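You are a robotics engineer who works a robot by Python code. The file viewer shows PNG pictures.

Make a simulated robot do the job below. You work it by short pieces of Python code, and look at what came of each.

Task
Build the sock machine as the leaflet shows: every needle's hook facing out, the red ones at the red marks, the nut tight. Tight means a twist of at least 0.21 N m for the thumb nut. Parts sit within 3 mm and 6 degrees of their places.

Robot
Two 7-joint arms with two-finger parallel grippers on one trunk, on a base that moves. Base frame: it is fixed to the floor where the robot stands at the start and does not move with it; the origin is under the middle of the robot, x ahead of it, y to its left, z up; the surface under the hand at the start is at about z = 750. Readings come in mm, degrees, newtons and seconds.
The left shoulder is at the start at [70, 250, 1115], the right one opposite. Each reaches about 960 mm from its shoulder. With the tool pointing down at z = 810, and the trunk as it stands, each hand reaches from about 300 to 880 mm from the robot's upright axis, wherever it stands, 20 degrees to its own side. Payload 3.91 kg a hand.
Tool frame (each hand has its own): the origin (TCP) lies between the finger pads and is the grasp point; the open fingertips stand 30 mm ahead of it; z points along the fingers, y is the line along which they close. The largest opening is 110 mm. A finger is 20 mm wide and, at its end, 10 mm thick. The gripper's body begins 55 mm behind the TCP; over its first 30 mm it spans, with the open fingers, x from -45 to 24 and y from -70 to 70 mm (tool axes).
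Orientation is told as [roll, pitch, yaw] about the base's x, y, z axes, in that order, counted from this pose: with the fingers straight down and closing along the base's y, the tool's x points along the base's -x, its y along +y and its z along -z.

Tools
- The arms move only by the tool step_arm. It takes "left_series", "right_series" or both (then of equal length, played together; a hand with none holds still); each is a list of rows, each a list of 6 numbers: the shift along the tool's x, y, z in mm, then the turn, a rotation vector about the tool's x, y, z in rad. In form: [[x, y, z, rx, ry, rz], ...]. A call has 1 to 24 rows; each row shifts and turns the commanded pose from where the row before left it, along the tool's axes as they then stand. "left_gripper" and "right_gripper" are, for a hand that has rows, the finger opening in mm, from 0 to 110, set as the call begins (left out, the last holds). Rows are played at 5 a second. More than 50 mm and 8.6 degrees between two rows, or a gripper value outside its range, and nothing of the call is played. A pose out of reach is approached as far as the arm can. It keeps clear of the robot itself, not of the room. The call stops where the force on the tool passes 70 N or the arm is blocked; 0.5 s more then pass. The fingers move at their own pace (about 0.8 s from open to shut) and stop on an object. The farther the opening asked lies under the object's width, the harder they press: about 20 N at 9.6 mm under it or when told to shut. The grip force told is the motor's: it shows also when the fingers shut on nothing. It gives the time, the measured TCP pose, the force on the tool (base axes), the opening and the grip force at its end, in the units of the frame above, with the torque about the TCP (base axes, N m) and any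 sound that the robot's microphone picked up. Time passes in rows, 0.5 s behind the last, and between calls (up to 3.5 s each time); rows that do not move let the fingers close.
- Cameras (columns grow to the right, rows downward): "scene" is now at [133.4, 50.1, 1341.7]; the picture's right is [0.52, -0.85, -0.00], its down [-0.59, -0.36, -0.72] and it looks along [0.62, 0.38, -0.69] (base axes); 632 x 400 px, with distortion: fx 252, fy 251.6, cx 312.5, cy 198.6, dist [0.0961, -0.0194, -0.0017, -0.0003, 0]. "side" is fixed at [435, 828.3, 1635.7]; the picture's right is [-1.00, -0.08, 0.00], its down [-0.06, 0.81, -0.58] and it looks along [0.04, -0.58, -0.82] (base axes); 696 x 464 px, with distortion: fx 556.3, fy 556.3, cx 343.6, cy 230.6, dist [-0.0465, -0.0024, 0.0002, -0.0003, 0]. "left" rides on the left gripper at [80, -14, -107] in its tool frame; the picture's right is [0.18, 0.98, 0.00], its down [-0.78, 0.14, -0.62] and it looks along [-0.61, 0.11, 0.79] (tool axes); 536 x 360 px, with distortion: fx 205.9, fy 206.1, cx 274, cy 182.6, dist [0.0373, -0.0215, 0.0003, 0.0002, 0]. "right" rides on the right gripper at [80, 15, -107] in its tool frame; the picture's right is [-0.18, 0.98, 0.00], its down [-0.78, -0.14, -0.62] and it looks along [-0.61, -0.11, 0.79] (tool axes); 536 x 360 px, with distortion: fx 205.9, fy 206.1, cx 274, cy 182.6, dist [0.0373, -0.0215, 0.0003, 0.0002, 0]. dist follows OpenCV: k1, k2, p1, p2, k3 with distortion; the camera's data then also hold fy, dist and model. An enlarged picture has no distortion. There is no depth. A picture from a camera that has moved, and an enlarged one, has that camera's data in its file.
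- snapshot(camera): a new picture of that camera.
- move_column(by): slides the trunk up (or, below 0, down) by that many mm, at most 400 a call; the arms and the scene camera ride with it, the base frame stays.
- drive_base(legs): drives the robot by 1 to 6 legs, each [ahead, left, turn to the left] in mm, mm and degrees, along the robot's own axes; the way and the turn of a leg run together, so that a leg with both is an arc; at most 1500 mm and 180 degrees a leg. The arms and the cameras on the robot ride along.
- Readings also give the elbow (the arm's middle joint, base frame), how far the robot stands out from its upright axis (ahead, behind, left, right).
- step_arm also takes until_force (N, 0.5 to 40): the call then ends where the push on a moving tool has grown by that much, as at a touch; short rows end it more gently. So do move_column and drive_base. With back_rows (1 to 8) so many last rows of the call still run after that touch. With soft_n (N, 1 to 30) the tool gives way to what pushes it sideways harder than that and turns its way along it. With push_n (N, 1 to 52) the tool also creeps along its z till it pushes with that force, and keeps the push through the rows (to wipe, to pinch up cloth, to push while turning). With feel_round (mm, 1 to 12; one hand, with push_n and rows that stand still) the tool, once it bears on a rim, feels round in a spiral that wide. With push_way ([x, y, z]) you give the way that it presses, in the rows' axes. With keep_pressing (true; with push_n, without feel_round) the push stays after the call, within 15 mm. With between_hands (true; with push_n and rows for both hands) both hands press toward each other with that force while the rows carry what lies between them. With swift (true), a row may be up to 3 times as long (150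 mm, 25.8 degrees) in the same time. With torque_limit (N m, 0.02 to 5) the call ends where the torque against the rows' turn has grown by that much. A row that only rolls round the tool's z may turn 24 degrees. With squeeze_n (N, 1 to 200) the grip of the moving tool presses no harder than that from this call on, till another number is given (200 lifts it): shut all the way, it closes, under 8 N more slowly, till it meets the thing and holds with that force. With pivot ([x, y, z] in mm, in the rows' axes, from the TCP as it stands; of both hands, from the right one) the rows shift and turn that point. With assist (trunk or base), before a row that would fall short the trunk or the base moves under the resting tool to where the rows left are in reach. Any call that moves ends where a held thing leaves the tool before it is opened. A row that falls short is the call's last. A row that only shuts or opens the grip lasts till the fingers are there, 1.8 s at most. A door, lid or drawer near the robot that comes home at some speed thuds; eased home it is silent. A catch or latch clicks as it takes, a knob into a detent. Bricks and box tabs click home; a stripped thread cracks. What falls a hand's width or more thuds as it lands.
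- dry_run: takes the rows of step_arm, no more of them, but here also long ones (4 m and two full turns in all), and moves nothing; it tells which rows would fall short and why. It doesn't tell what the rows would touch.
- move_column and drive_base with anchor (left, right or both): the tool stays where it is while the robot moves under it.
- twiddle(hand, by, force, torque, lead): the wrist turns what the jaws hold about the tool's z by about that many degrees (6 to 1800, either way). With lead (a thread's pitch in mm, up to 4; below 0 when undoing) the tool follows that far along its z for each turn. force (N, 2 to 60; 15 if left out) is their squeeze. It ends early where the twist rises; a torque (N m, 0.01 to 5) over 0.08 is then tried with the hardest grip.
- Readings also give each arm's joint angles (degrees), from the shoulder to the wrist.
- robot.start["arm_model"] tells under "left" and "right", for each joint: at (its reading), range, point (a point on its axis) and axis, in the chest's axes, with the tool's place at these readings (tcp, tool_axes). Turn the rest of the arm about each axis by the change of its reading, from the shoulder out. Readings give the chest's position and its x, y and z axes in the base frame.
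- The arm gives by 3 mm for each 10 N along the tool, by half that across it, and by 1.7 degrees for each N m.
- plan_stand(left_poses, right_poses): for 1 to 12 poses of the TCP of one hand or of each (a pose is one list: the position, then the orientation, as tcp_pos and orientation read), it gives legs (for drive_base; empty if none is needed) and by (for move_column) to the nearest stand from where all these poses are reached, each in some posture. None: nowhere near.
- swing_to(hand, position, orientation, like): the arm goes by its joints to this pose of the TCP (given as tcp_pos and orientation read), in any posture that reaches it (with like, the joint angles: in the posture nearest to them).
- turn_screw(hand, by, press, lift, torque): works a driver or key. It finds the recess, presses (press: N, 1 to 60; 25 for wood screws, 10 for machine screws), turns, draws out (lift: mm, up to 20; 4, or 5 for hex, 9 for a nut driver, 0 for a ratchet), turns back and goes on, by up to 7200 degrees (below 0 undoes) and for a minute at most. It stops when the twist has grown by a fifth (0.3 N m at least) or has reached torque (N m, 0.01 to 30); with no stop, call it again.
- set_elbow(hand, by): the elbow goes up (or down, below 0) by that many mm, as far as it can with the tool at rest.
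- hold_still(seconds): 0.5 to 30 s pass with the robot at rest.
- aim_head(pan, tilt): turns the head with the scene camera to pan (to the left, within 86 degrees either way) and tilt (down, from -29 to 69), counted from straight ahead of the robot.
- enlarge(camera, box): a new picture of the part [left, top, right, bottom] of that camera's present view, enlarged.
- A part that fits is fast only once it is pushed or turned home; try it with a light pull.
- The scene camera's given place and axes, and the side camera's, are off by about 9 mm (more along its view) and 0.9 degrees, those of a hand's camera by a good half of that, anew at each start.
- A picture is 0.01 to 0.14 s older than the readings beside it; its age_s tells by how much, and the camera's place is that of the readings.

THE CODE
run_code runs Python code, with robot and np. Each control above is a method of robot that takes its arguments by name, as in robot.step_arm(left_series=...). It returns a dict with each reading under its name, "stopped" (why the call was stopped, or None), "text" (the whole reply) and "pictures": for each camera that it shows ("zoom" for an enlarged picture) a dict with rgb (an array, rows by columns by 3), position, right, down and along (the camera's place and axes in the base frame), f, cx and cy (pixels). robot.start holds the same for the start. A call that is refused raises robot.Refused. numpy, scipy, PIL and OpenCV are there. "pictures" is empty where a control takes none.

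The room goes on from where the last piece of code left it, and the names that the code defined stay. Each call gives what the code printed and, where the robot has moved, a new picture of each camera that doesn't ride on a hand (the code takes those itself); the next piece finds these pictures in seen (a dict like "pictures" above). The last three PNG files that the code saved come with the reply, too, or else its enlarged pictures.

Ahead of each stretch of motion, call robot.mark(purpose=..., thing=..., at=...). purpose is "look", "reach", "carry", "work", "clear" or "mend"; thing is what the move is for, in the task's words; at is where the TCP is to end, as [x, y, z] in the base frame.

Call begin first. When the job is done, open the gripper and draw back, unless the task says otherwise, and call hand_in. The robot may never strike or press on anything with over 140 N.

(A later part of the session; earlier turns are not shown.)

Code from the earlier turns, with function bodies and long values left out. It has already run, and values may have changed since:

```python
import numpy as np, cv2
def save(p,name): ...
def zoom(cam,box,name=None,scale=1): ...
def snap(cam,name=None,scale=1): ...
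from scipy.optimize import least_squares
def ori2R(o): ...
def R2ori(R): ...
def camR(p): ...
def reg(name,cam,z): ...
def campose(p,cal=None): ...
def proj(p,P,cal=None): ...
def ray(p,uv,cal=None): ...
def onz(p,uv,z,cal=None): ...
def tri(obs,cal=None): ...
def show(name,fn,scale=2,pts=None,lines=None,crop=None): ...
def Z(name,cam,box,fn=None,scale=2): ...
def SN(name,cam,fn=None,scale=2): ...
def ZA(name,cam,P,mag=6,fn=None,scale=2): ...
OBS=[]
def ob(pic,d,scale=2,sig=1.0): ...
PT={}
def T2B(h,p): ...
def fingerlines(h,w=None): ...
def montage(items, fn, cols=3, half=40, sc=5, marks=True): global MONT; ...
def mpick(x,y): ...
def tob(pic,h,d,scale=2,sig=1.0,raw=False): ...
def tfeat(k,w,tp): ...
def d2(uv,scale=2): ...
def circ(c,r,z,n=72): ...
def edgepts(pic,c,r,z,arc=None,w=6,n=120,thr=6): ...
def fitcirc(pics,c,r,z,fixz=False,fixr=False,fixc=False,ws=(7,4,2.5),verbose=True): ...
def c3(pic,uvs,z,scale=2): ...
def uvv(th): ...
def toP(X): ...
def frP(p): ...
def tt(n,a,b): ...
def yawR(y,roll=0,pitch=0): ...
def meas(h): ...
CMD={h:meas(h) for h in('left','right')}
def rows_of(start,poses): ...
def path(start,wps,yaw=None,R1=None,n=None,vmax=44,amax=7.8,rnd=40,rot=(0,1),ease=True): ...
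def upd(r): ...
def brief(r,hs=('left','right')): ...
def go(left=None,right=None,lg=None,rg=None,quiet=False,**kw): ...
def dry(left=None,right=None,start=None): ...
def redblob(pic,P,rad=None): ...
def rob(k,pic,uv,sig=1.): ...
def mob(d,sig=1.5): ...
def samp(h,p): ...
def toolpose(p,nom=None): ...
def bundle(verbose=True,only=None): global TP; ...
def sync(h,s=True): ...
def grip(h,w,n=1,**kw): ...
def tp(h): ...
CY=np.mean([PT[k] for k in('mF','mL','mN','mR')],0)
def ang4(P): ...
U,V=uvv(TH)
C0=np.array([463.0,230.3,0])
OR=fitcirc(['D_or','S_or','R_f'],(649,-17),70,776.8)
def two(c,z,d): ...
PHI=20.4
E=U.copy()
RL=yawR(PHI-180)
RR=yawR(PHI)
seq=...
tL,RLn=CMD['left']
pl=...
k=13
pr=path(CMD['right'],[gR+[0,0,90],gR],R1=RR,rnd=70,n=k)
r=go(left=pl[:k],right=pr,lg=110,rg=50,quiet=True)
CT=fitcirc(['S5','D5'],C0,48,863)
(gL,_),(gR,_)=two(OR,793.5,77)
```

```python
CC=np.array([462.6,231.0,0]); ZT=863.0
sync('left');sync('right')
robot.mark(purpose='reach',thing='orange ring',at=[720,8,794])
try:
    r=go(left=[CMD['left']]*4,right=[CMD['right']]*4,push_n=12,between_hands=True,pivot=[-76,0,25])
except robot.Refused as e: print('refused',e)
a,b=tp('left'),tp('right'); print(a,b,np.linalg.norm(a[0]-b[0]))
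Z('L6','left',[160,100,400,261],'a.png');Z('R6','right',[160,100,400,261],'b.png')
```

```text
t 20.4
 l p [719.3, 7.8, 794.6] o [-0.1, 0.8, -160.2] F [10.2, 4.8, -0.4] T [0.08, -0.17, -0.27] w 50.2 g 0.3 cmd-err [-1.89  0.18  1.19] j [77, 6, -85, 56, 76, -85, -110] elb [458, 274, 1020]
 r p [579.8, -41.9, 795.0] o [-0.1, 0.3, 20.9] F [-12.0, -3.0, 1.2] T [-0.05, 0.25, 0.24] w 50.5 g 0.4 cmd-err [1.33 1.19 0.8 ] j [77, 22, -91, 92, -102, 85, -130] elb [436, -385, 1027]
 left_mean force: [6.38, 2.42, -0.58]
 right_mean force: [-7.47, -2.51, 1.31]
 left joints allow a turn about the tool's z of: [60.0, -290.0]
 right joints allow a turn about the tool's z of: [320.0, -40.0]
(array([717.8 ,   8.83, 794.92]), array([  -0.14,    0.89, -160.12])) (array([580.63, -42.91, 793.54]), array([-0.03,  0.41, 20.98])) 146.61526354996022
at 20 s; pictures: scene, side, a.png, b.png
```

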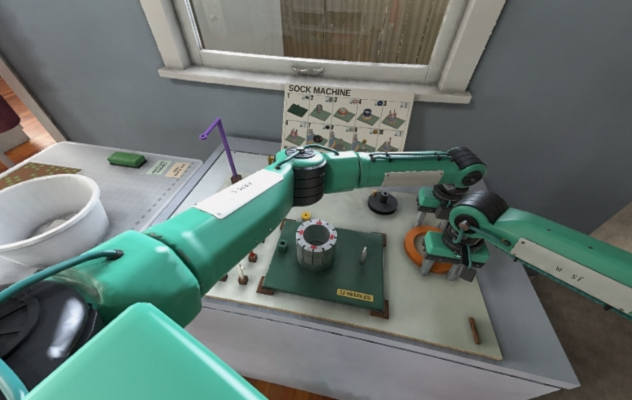

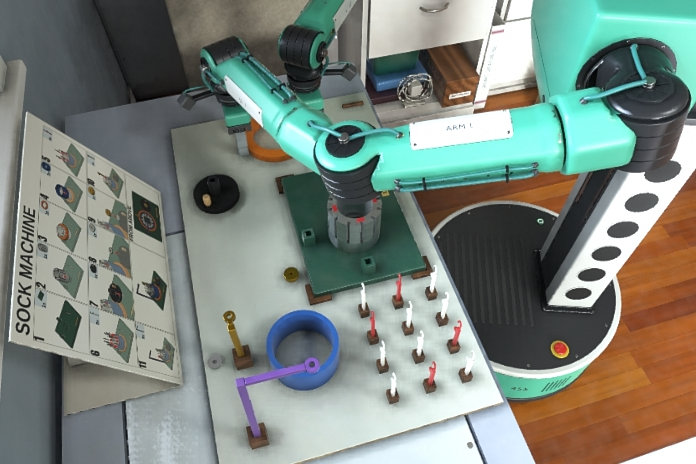

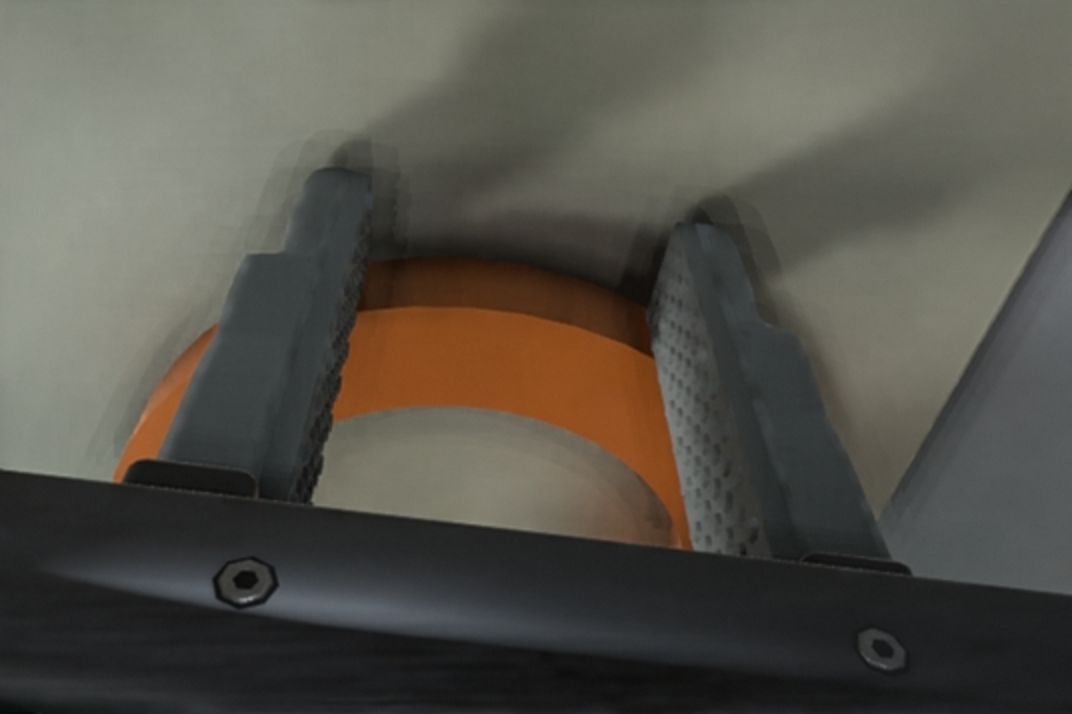

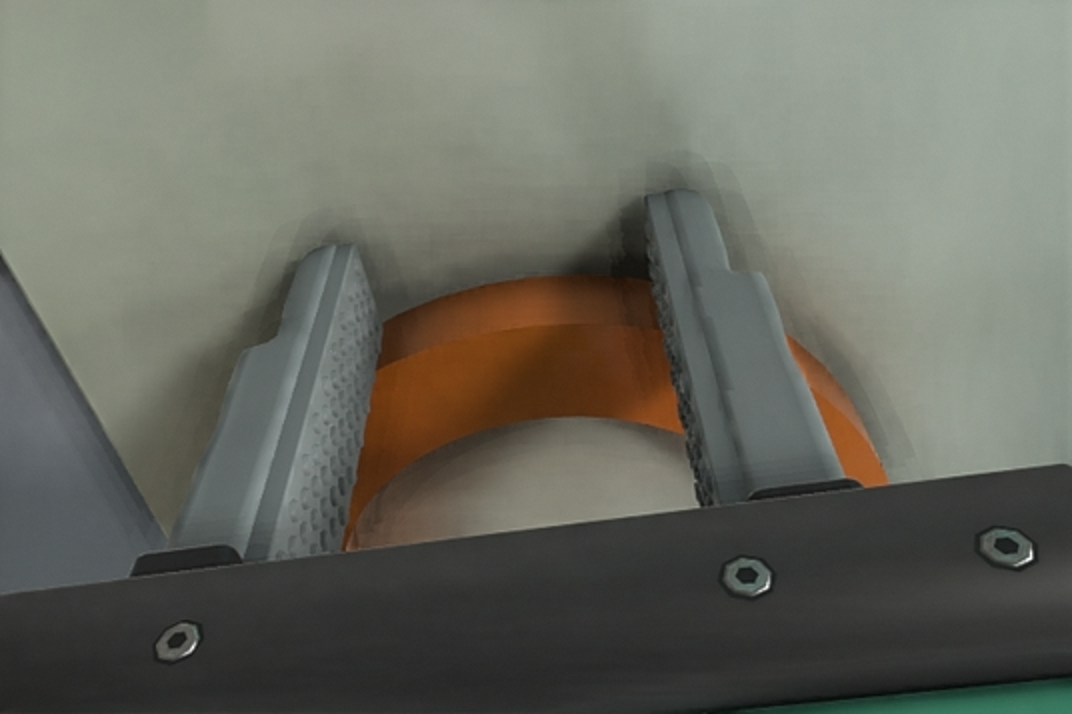

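```python
def arcfit(pn,c,specs,ws=(6,3,2)):
    """specs: (radius,z,arc); common centre"""
    x=np.array(c[:2],float)
    for w in ws:
        E_=[]
        for r,z,arc in specs:
            e=edgepts(pn,x,r,z,arc,w,n=60)
            if len(e): E_.append((r,np.array([onz(pn,uv,z)[:2] for uv in e])))
        s=least_squares(lambda y:np.concatenate([np.linalg.norm(P-y,axis=1)-r for r,P in E_]),x,loss='cauchy',f_scale=.15); x=s.x
    return x,np.median(abs(s.fun)),len(s.fun)
for pn,a0 in(('L6',20.4),('R6',200.4)):
    c,m,n=arcfit(pn,OR,[(70,776,(a0-18,a0+18)),(48.6,776,(a0-40,a0+40))]); t,Rt=toolpose(pn); print(pn,c,m,n,Rt.T@(np.r_[c,776]-t))
    show(pn,'a.png' if pn=='L6' else 'b.png',2,lines=[circ(c,70,776),circ(c,48.6,776)])
```

```text
L6 [646.9  -15.89] 0.10799231635621709 117 [-75.37  -0.81  17.76]
R6 [649.9  -16.63] 0.11624019849708844 93 [-74.21  -0.25  17.02]
at 20 s; pictures: a.png, b.png
```

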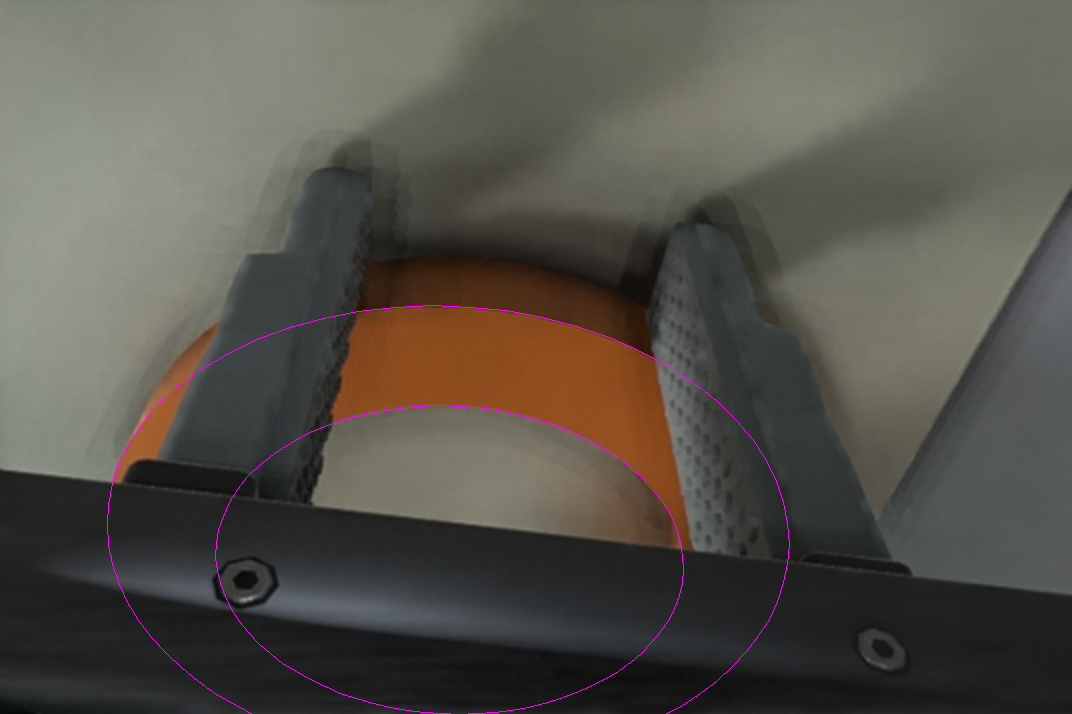

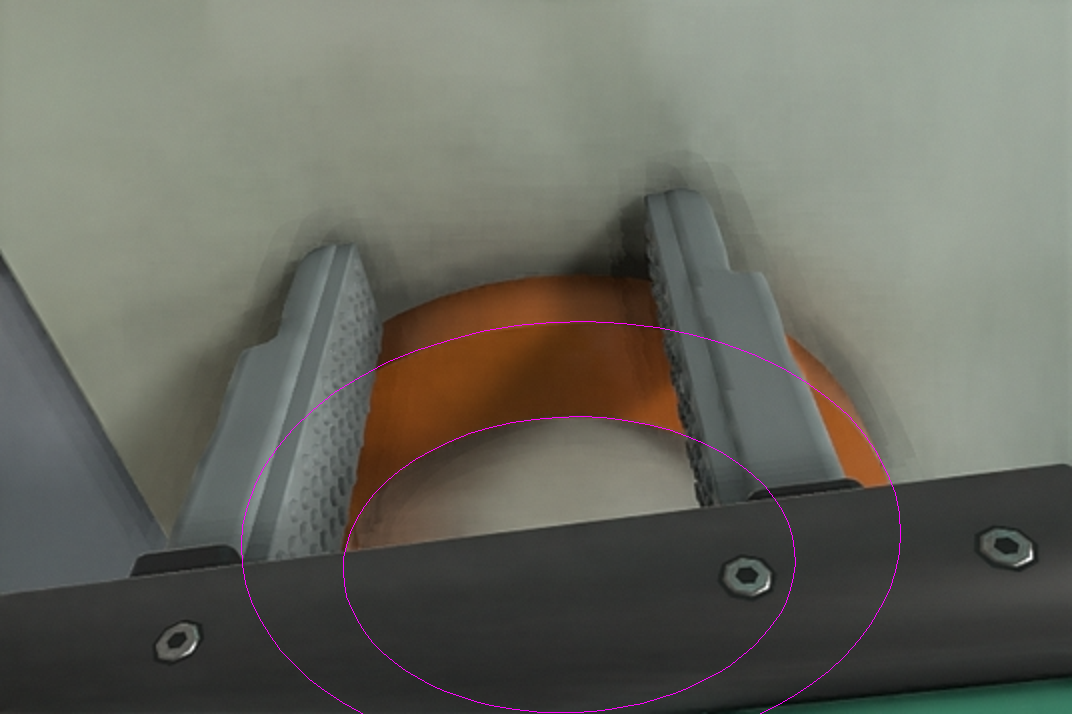

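```python
sync('left');sync('right')
r=go(left=[CMD['left']]*3,right=[CMD['right']]*3,lg=46,rg=46,push_n=15,between_hands=True,pivot=[-75,0,25])
```

```text
t 21.4
 l p [720.4, 8.5, 794.4] o [0.0, 0.9, -160.0] F [15.1, 6.0, -0.4] T [0.11, -0.32, -0.22] w 48.7 g 5.2 cmd-err [ 2.6  -0.33 -0.52] j [77, 6, -85, 56, 76, -85, -110] elb [462, 275, 1021]
 r p [581.1, -42.0, 794.7] o [0.2, 0.8, 20.7] F [-14.0, -4.6, 0.4] T [-0.09, 0.27, 0.07] w 48.7 g 4.1 cmd-err [0.47 0.91 1.16] j [77, 22, -91, 92, -102, 85, -130] elb [436, -383, 1024]
 left_mean force: [13.44, 5.48, -0.44]
 right_mean force: [-14.2, -4.94, 0.67]
 left joints allow a turn about the tool's z of: [60.0, -290.0]
 right joints allow a turn about the tool's z of: [320.0, -40.0]
at 21 s; pictures: scene, side
```

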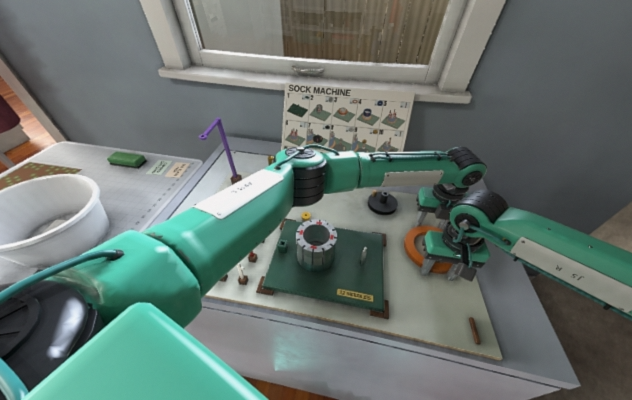

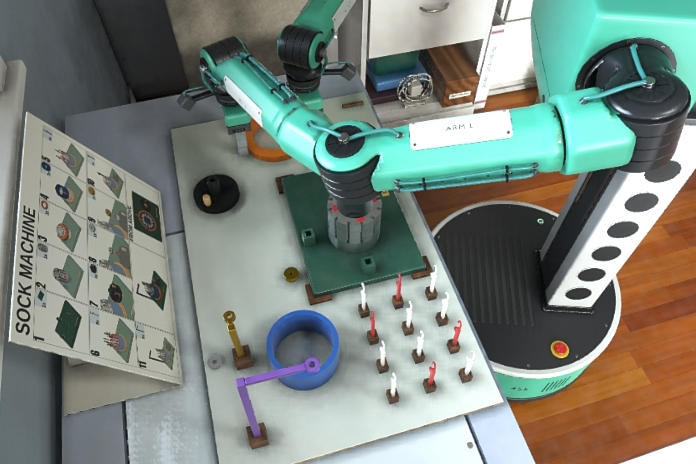

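```python
RLc=ori2R([-0.1,0.15,-159.7]); RRc=ori2R([-0.1,-0.2,20.4])
def both(ds,**kw):
    """ds: shifts of the pair from where it stands"""
    CMD['left']=(CMD['left'][0],RLc); CMD['right']=(CMD['right'][0],RRc)
    return go(left=[(CMD['left'][0]+d,RLc) for d in ds],right=[(CMD['right'][0]+d,RRc) for d in ds],between_hands=True,pivot=[-75,0,25],**kw)
sync('left');sync('right')
d=np.r_[CC[:2]-np.array([649.7,-17.0]),0]
ps=path((np.zeros(3),np.eye(3)),[(0,0,124),d+[0,0,124],d+[0,0,110]],yaw=0,vmax=28,rnd=[75,14])
ds=[np.array([0,0,4.])]+[p for p,_ in ps]
robot.mark(purpose='carry',thing='orange ring',at=[533,257,812])
both(ds,push_n=15)
a,b=tp('left'),tp('right'); print(a,b,(a[0]+b[0])/2)
Z('L7','left',[160,100,400,261],'a.png');Z('R7','right',[160,100,400,261],'b.png'); ZA('D7','side',CC+[0,0,850],mag=4,fn='c.png')
```

```text
t 25.5
 l p [533.9, 256.1, 904.6] o [0.2, 0.6, -159.7] F [8.8, 2.3, -1.5] T [0.0, -0.19, 0.07] w 47.6 g 3.0 cmd-err [ 1.58 -0.94 -0.39] j [75, 53, -74, 113, 83, -97, -101] elb [319, 560, 1054]
 r p [393.1, 205.8, 903.9] o [0.0, 0.4, 20.6] F [-9.1, -2.8, -0.9] T [-0.05, 0.24, 0.01] w 47.0 g 1.7 cmd-err [-1.64  1.12  0.09] j [85, -10, -88, 94, -95, 93, -97] elb [458, -159, 1076]
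 left joints allow a turn about the tool's z of: [70.0, -270.0]
 right joints allow a turn about the tool's z of: [270.0, -70.0]
(array([532.22, 255.41, 904.7 ]), array([   0.22,    0.53, -159.67])) (array([393.86, 205.97, 903.94]), array([ 0.02,  0.48, 20.65])) [463.04 230.69 904.32]
at 25 s; pictures: scene, side, a.png, b.png, c.png
```

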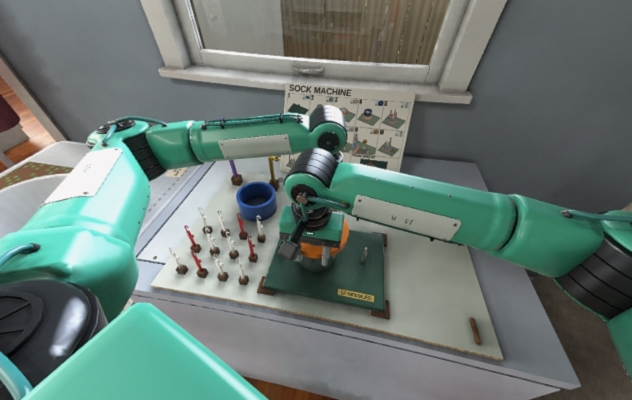

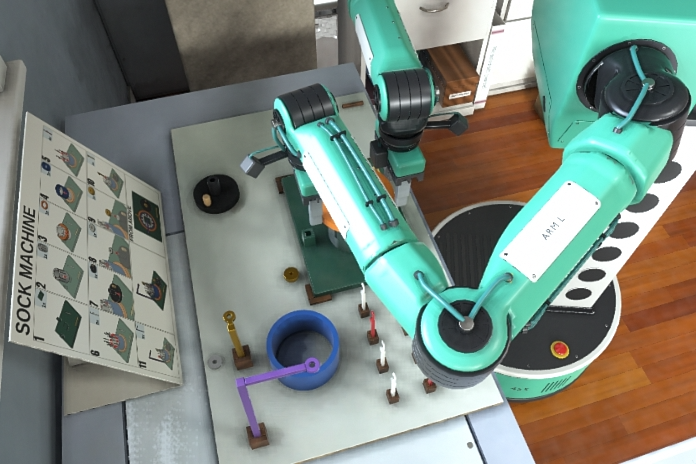

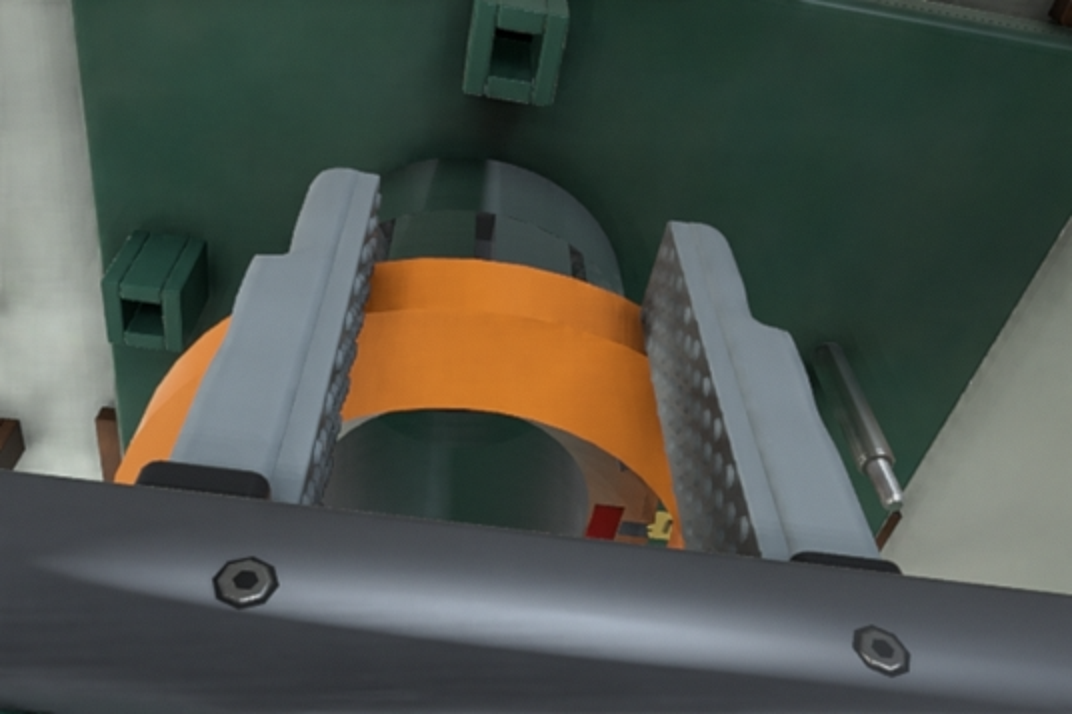

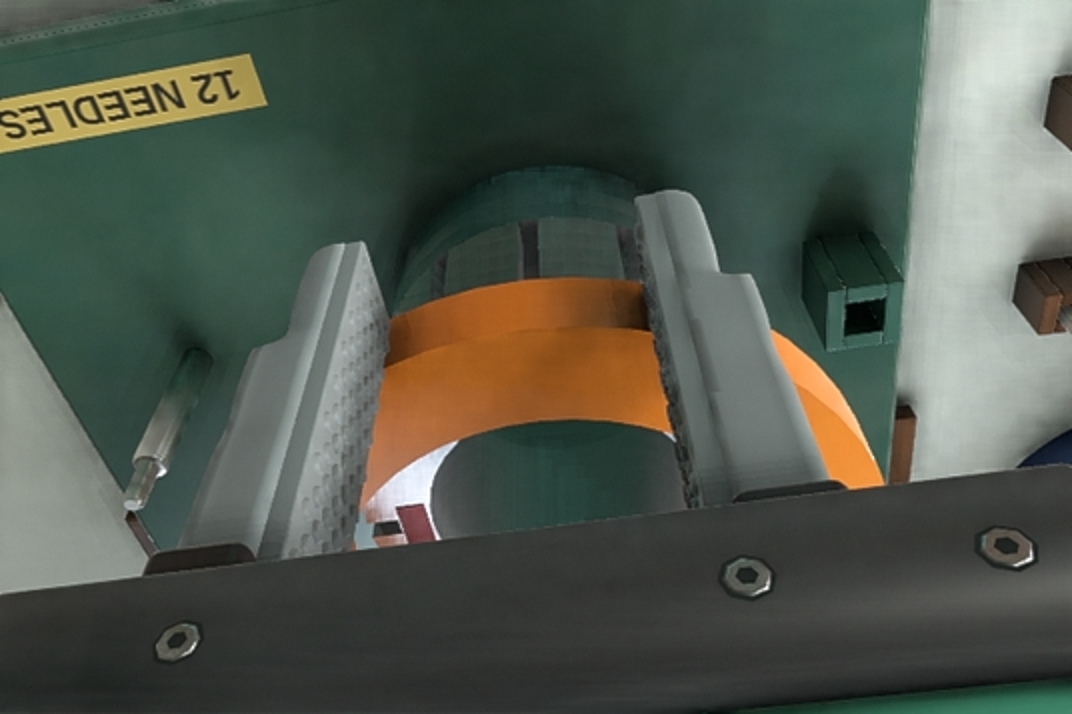

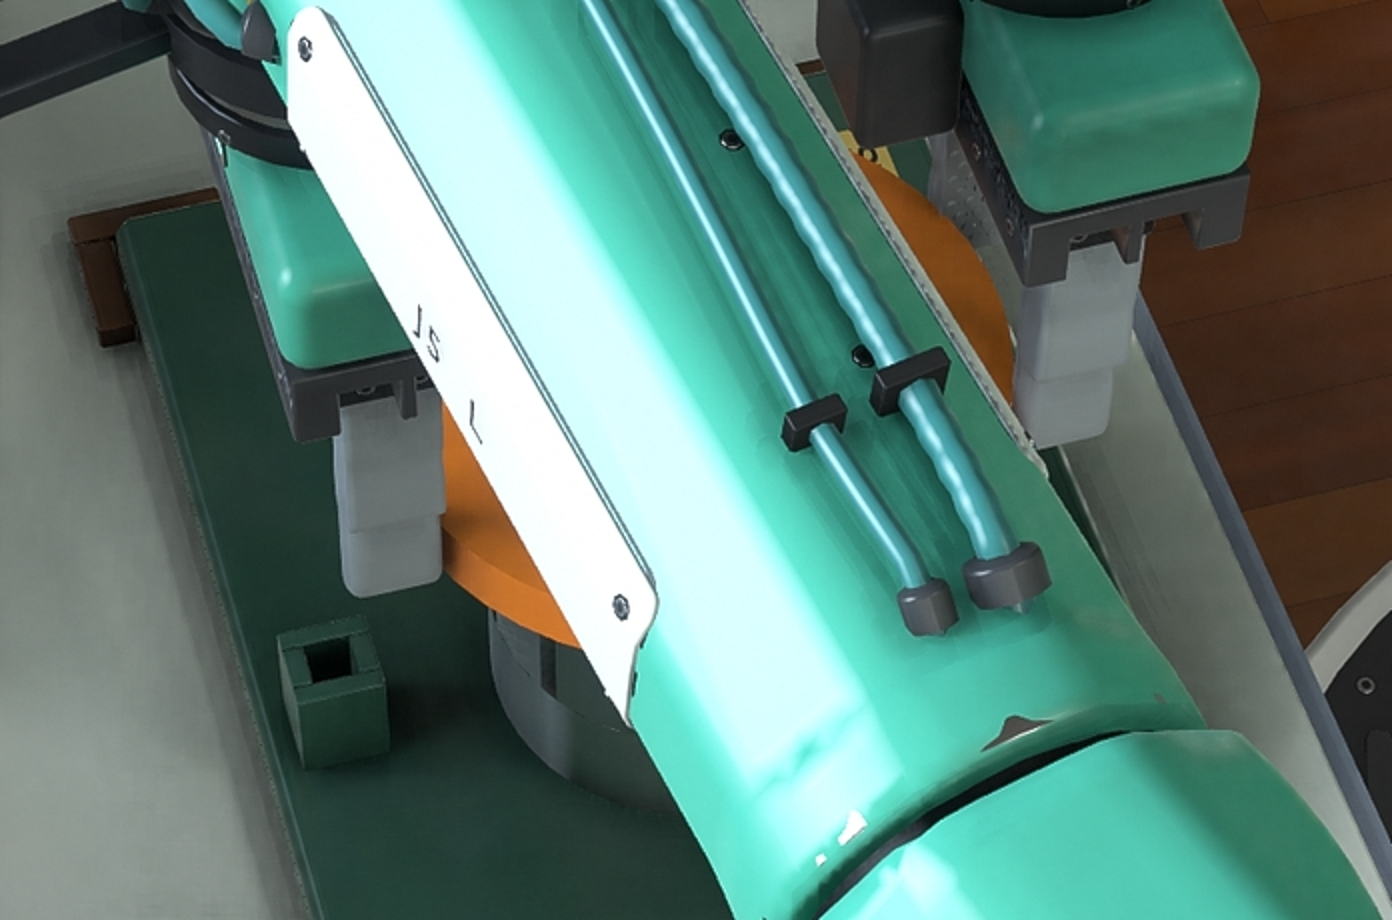

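```python
offs=[]
for h,a0,fn in(('left',20.4,'a.png'),('right',200.4,'b.png')):
    pn=h[0].upper()+'7z'; e=np.array([np.cos(np.radians(a0)),np.sin(np.radians(a0)),0]); ZA(pn,h,CC+38*e+[0,0,880],mag=4.5)
    zr=886.3
    c,m,n=arcfit(pn,CC,[(70,zr-16,(a0-16,a0+16)),(48.6,zr,(a0-35,a0+35))],ws=(12,6,3))
    arc=(a0+30,a0+85) 
    c2,m2,n2=arcfit(pn,CC,[(31.8,ZT,(a0+40,a0+88)),(31.8,ZT,(a0-60,a0-40))],ws=(12,6,3))
    print(h,toP(np.r_[c,0]),m,n,toP(np.r_[c2,0]),m2,n2,'ring-cyl',toP(np.r_[c,0])-toP(np.r_[c2,0]))
    show(pn,fn,2,lines=[circ(c,70,zr-16),circ(c,48.6,zr),circ(c2,31.8,ZT),circ(c2,48,ZT)])
ZA('S7','scene',CC+[0,0,850],mag=5); show('S7','c.png',2,lines=[circ(CC,70,886.3),circ(CC,70,870.3)],pts=[PT['ptip'],PT['sB']])
```

```text
left [-1.82  0.17  0.  ] 0.08958582763552414 117 [1.09 1.05 0.  ] 0.26405921225964946 42 ring-cyl [-2.9  -0.88  0.  ]
right [1.8  0.31 0.  ] 0.14475481535501444 118 [0.34 1.53 0.  ] 0.036790304453415246 91 ring-cyl [ 1.46 -1.22  0.  ]
at 25 s; pictures: a.png, b.png, c.png
```

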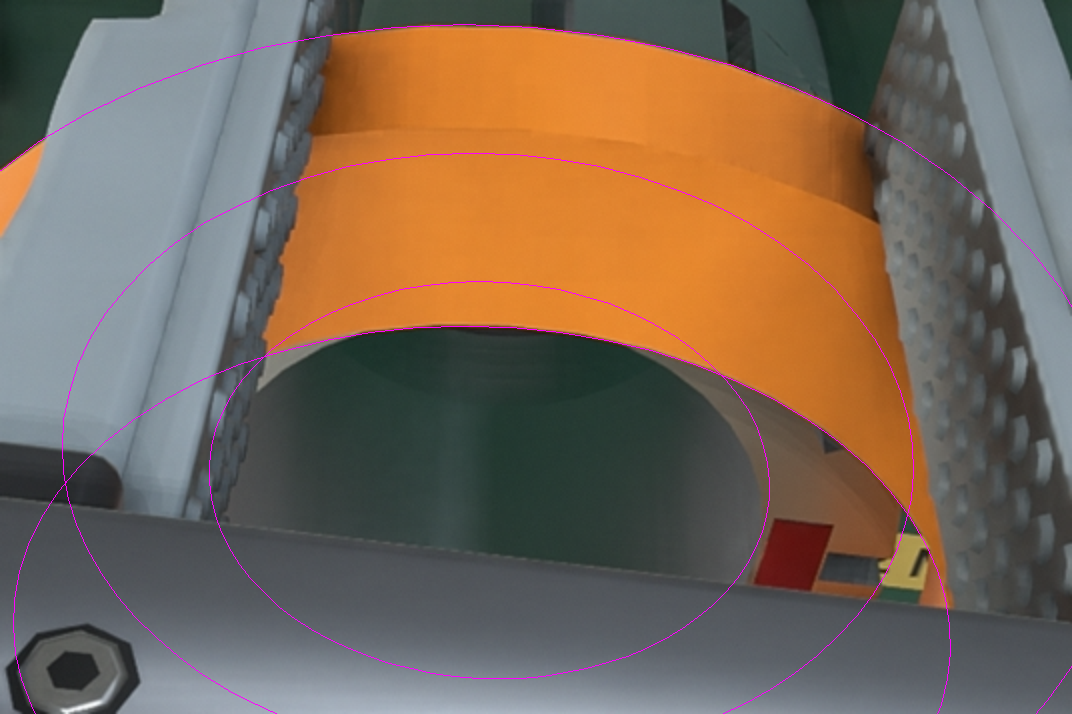

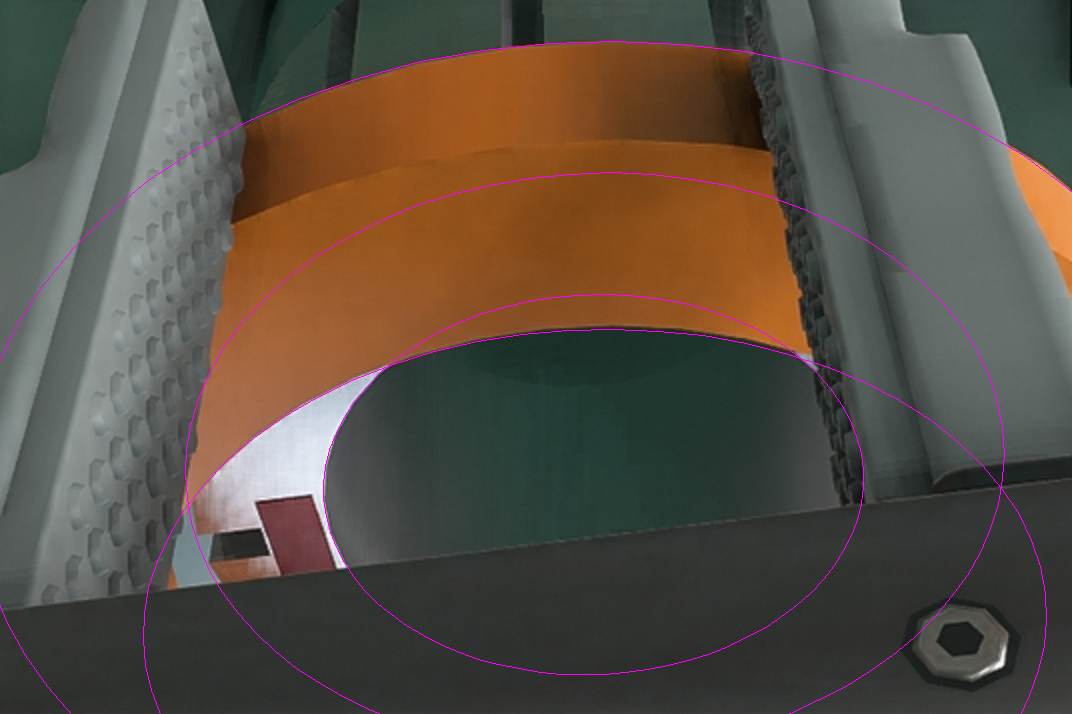

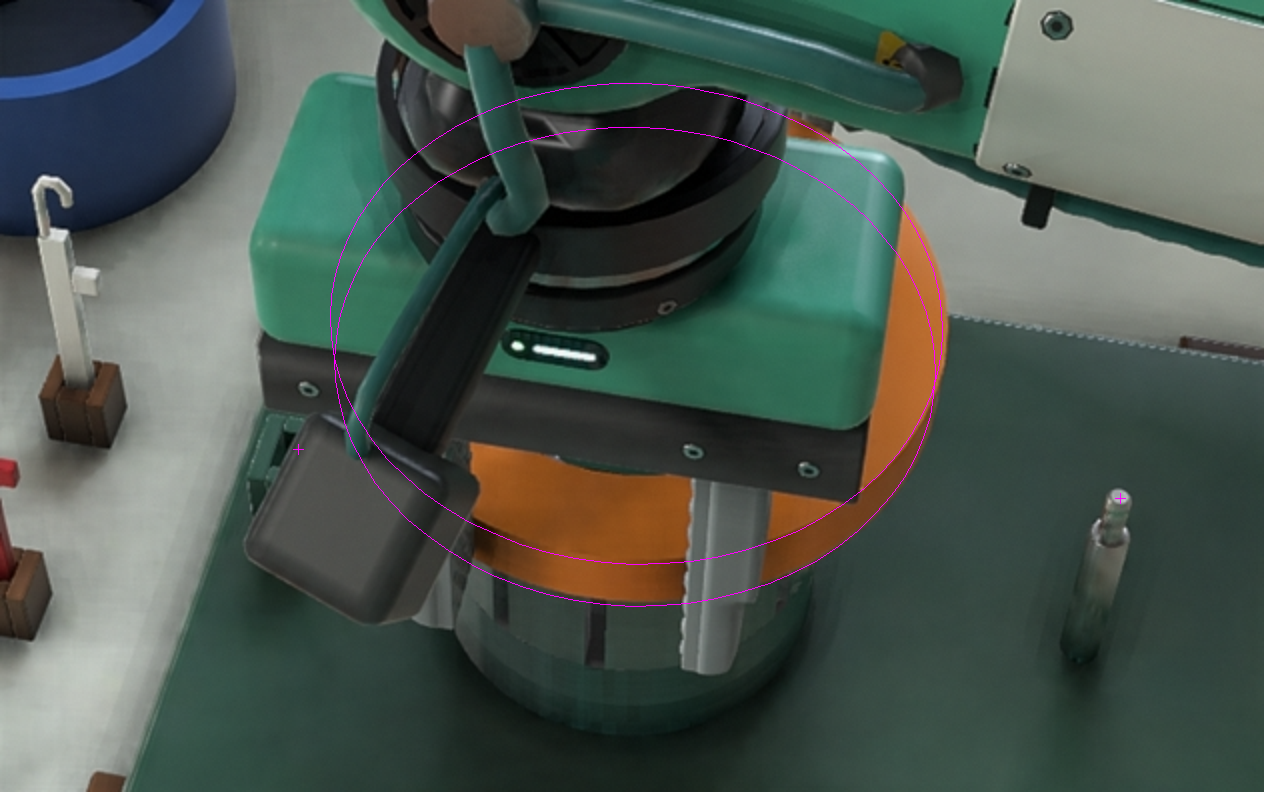

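```python
print('marks in D_cy',[np.round([(onz('D_cy',d2(uv),844.93)-CY)@w for w in uvv(14.45)],2) for uv in[(623,313),(688,304),(689,329),(625,337)]])
for pn,uvs in(('L7z',[(773,519),(833,525),(830,552),(820,580)]),('R7z',[(256,501),(312,495),(261,529),(270,557)])):
    print(pn,[np.round(toP(onz(pn,d2(uv),ZT))-toP(CC),2)[:2] for uv in uvs])
print(toP(CC))
```

```text
marks in D_cy [array([  6.89, -39.36]), array([ -7.1 , -39.44]), array([ -6.99, -32.49]), array([  6.72, -32.66])]
L7z [array([  3.3 , -32.28]), array([  3.48, -39.34]), array([ -0.99, -40.1 ]), array([ -5.89, -40.11])]
R7z [array([ -6.46, -38.52]), array([ -6.3 , -31.75]), array([ -1.7 , -39.13]), array([  3.26, -39.27])]
[-0.13  0.8   0.  ]
at 25 s; pictures: none, as the robot has not moved
```

```python
d=-1.45*U+1.15*V
try:
    r=both([d+[0,0,-z] for z in(2,5,8,11,15,19)],push_n=13,until_force=4)
except robot.Refused as e: print('refused',e)
a,b=tp('left'),tp('right'); print(a,b,(a[0]+b[0])/2)
Z('L8','left',[160,100,400,261],'a.png');Z('R8','right',[160,100,400,261],'b.png')
```

```text
t 26.7 STOP stopped in row 4 (left hand): the force on the tool changed by as much as was asked; the commanded pose now lies on the row's line, as far along as the tool got
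 l p [530.7, 256.5, 899.0] o [0.3, 0.8, -159.8] F [-0.5, -0.3, 0.4] T [0.02, -0.02, -0.02] w 46.0 g 0.1 cmd-err [ 0.14 -1.11 13.01] j [75, 53, -74, 114, 82, -96, -101] elb [320, 560, 1052]
 r p [390.7, 207.8, 898.9] o [0.0, 0.8, 20.4] F [-0.2, -0.2, -0.5] T [0.0, 0.01, 0.02] w 46.5 g 0.1 cmd-err [-2.28  2.55 14.09] j [84, -10, -89, 94, -95, 93, -97] elb [457, -160, 1070]
 left joints allow a turn about the tool's z of: [70.0, -270.0]
 right joints allow a turn about the tool's z of: [270.0, -70.0]
 stopped in row 4 (left hand): the force on the tool changed by as much as was asked; the commanded pose now lies on the row's line, as far along as the tool got
(array([530.43, 258.02, 899.2 ]), array([   0.27,    0.69, -159.67])) (array([391.39, 207.67, 900.  ]), array([ 0.02,  0.86, 20.54])) [460.91 232.85 899.6 ]
at 27 s; pictures: scene, side, a.png, b.png
```

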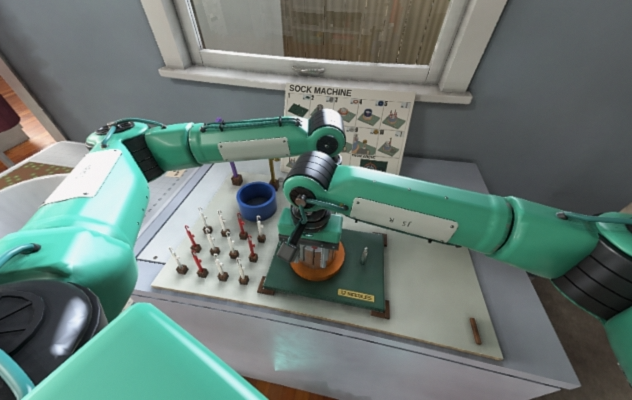

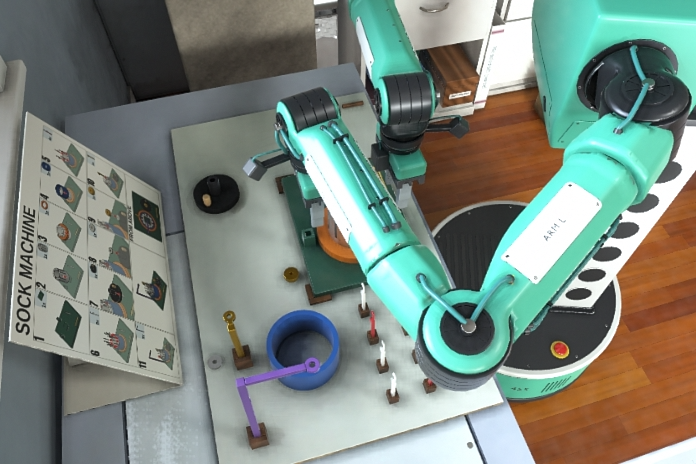

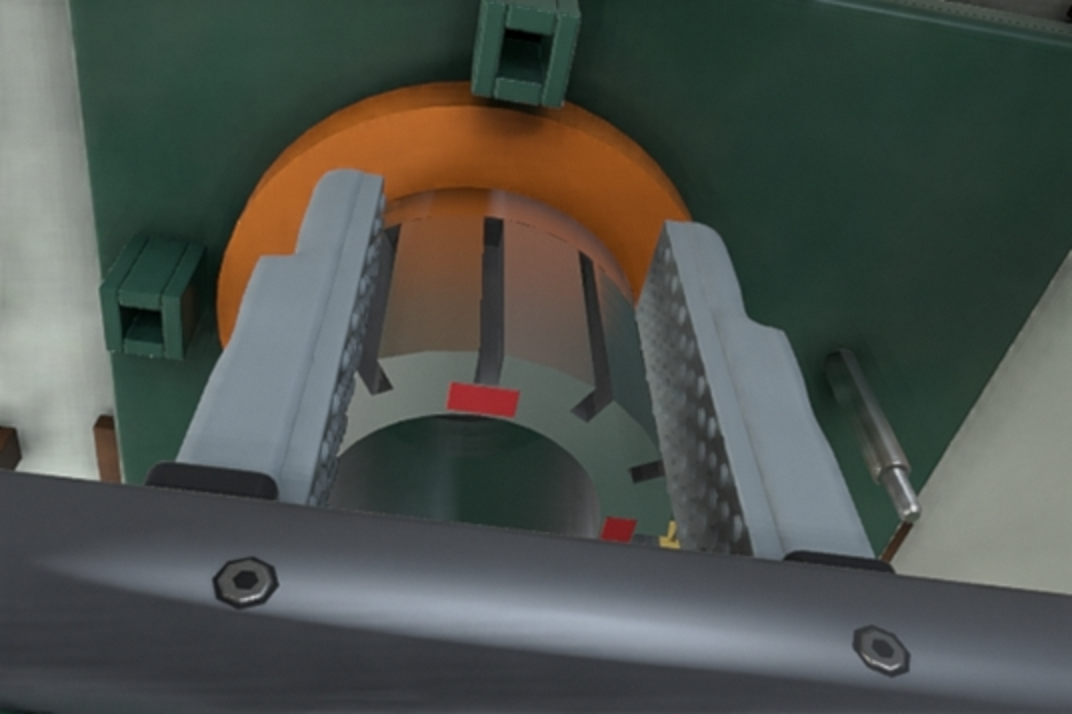

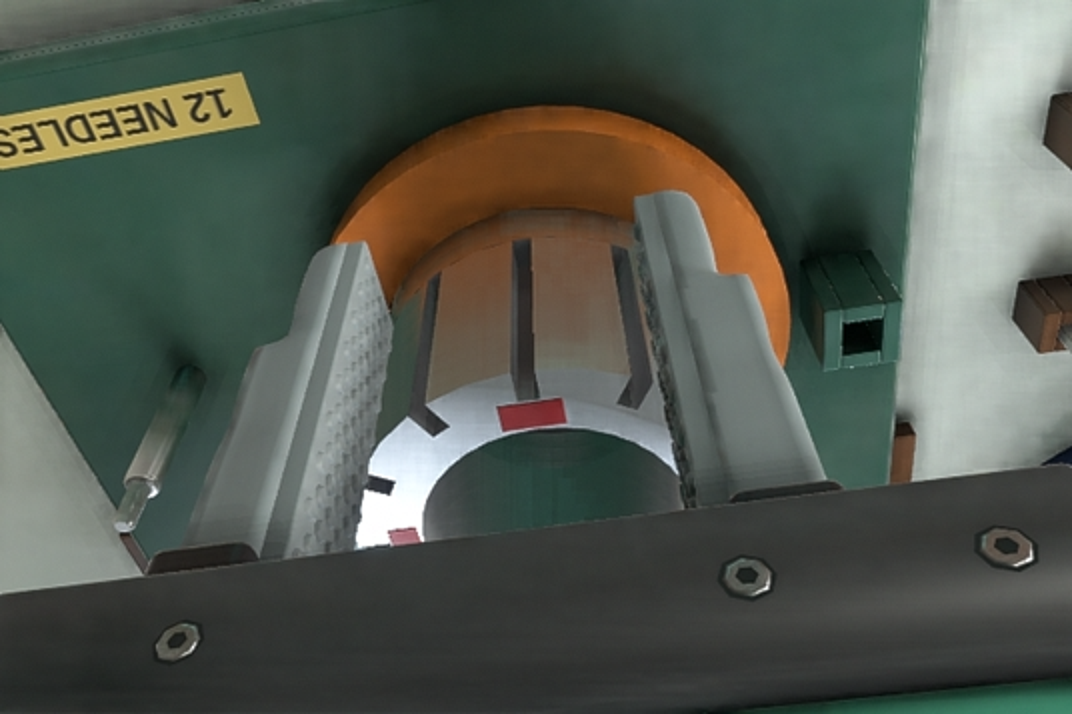

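```python
ZA('S8','scene',CC+[0,0,800],mag=5)
fitcirc([('S8',(150,280)),('R8',(130,270)),('L8',(-50,90))],CC,70,794,fixr=True)
for pn,arc in(('S8',(150,280)),('R8',(130,270)),('L8',(-50,90))): fitcirc([(pn,arc)],CC,70,794,fixr=True,fixc=True)
for k,d in zip(('cF','cL','cN','cR'),(U,V,-U,-V)):
    for pn in {'cF':['S5','D5','L8'],'cL':['S5','D5'],'cN':['S5','D5','R8'],'cR':['S5']}[k]:
        uv,X=redblob(pn,CC+36*d+[0,0,ZT]); rob(k,pn,uv,.7); print(k,pn,toP(X))
ob('S5',dict(sB=(295,451),ptip=(1115,496),nut=(526,172)))
ob('L8',dict(sA=(524,53),sB=(142,330),ptip=(910,515)),sig=1)
ob('R8',dict(sB=(862,337),ptip=(124,526),lTL=(260,124),lBL=(244,72)),sig=1)
mp=None
it=[]
for pn,k in(('L8','sA'),('L8','sB'),('L8','ptip'),('R8','sB'),('R8','ptip'),('R8','lTL')):
    it.append((pn,[o[2] for o in OBS if o[0]==k and o[1]==pn][0]))
montage(it,'a.png',half=30,sc=7)
show('S8','b.png',2,lines=[circ(CC,70,794)])
```

```text
circle c [462.45 230.74] z 793.61 r 70.00 med 0.08 n 166
circle c [462.6 231. ] z 793.03 r 70.00 med 0.11 n 88
circle c [462.6 231. ] z 796.03 r 70.00 med 0.45 n 78
circle c [462.6 231. ] z 794.34 r 70.00 med 0.37 n 48
cF S5 [ 36.17   0.88 863.  ]
cF D5 [ 35.92   0.84 863.  ]
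cF L8 [ 34.02   2.56 863.  ]
cL S5 [  0.07  36.95 863.  ]
cL D5 [ -0.25  36.9  863.  ]
cN S5 [-36.08   0.84 863.  ]
cN D5 [-36.32   0.73 863.  ]
cN R8 [-34.86   1.72 863.  ]
cR S5 [  0.05 -35.29 863.  ]
at 27 s; pictures: a.png, b.png
```

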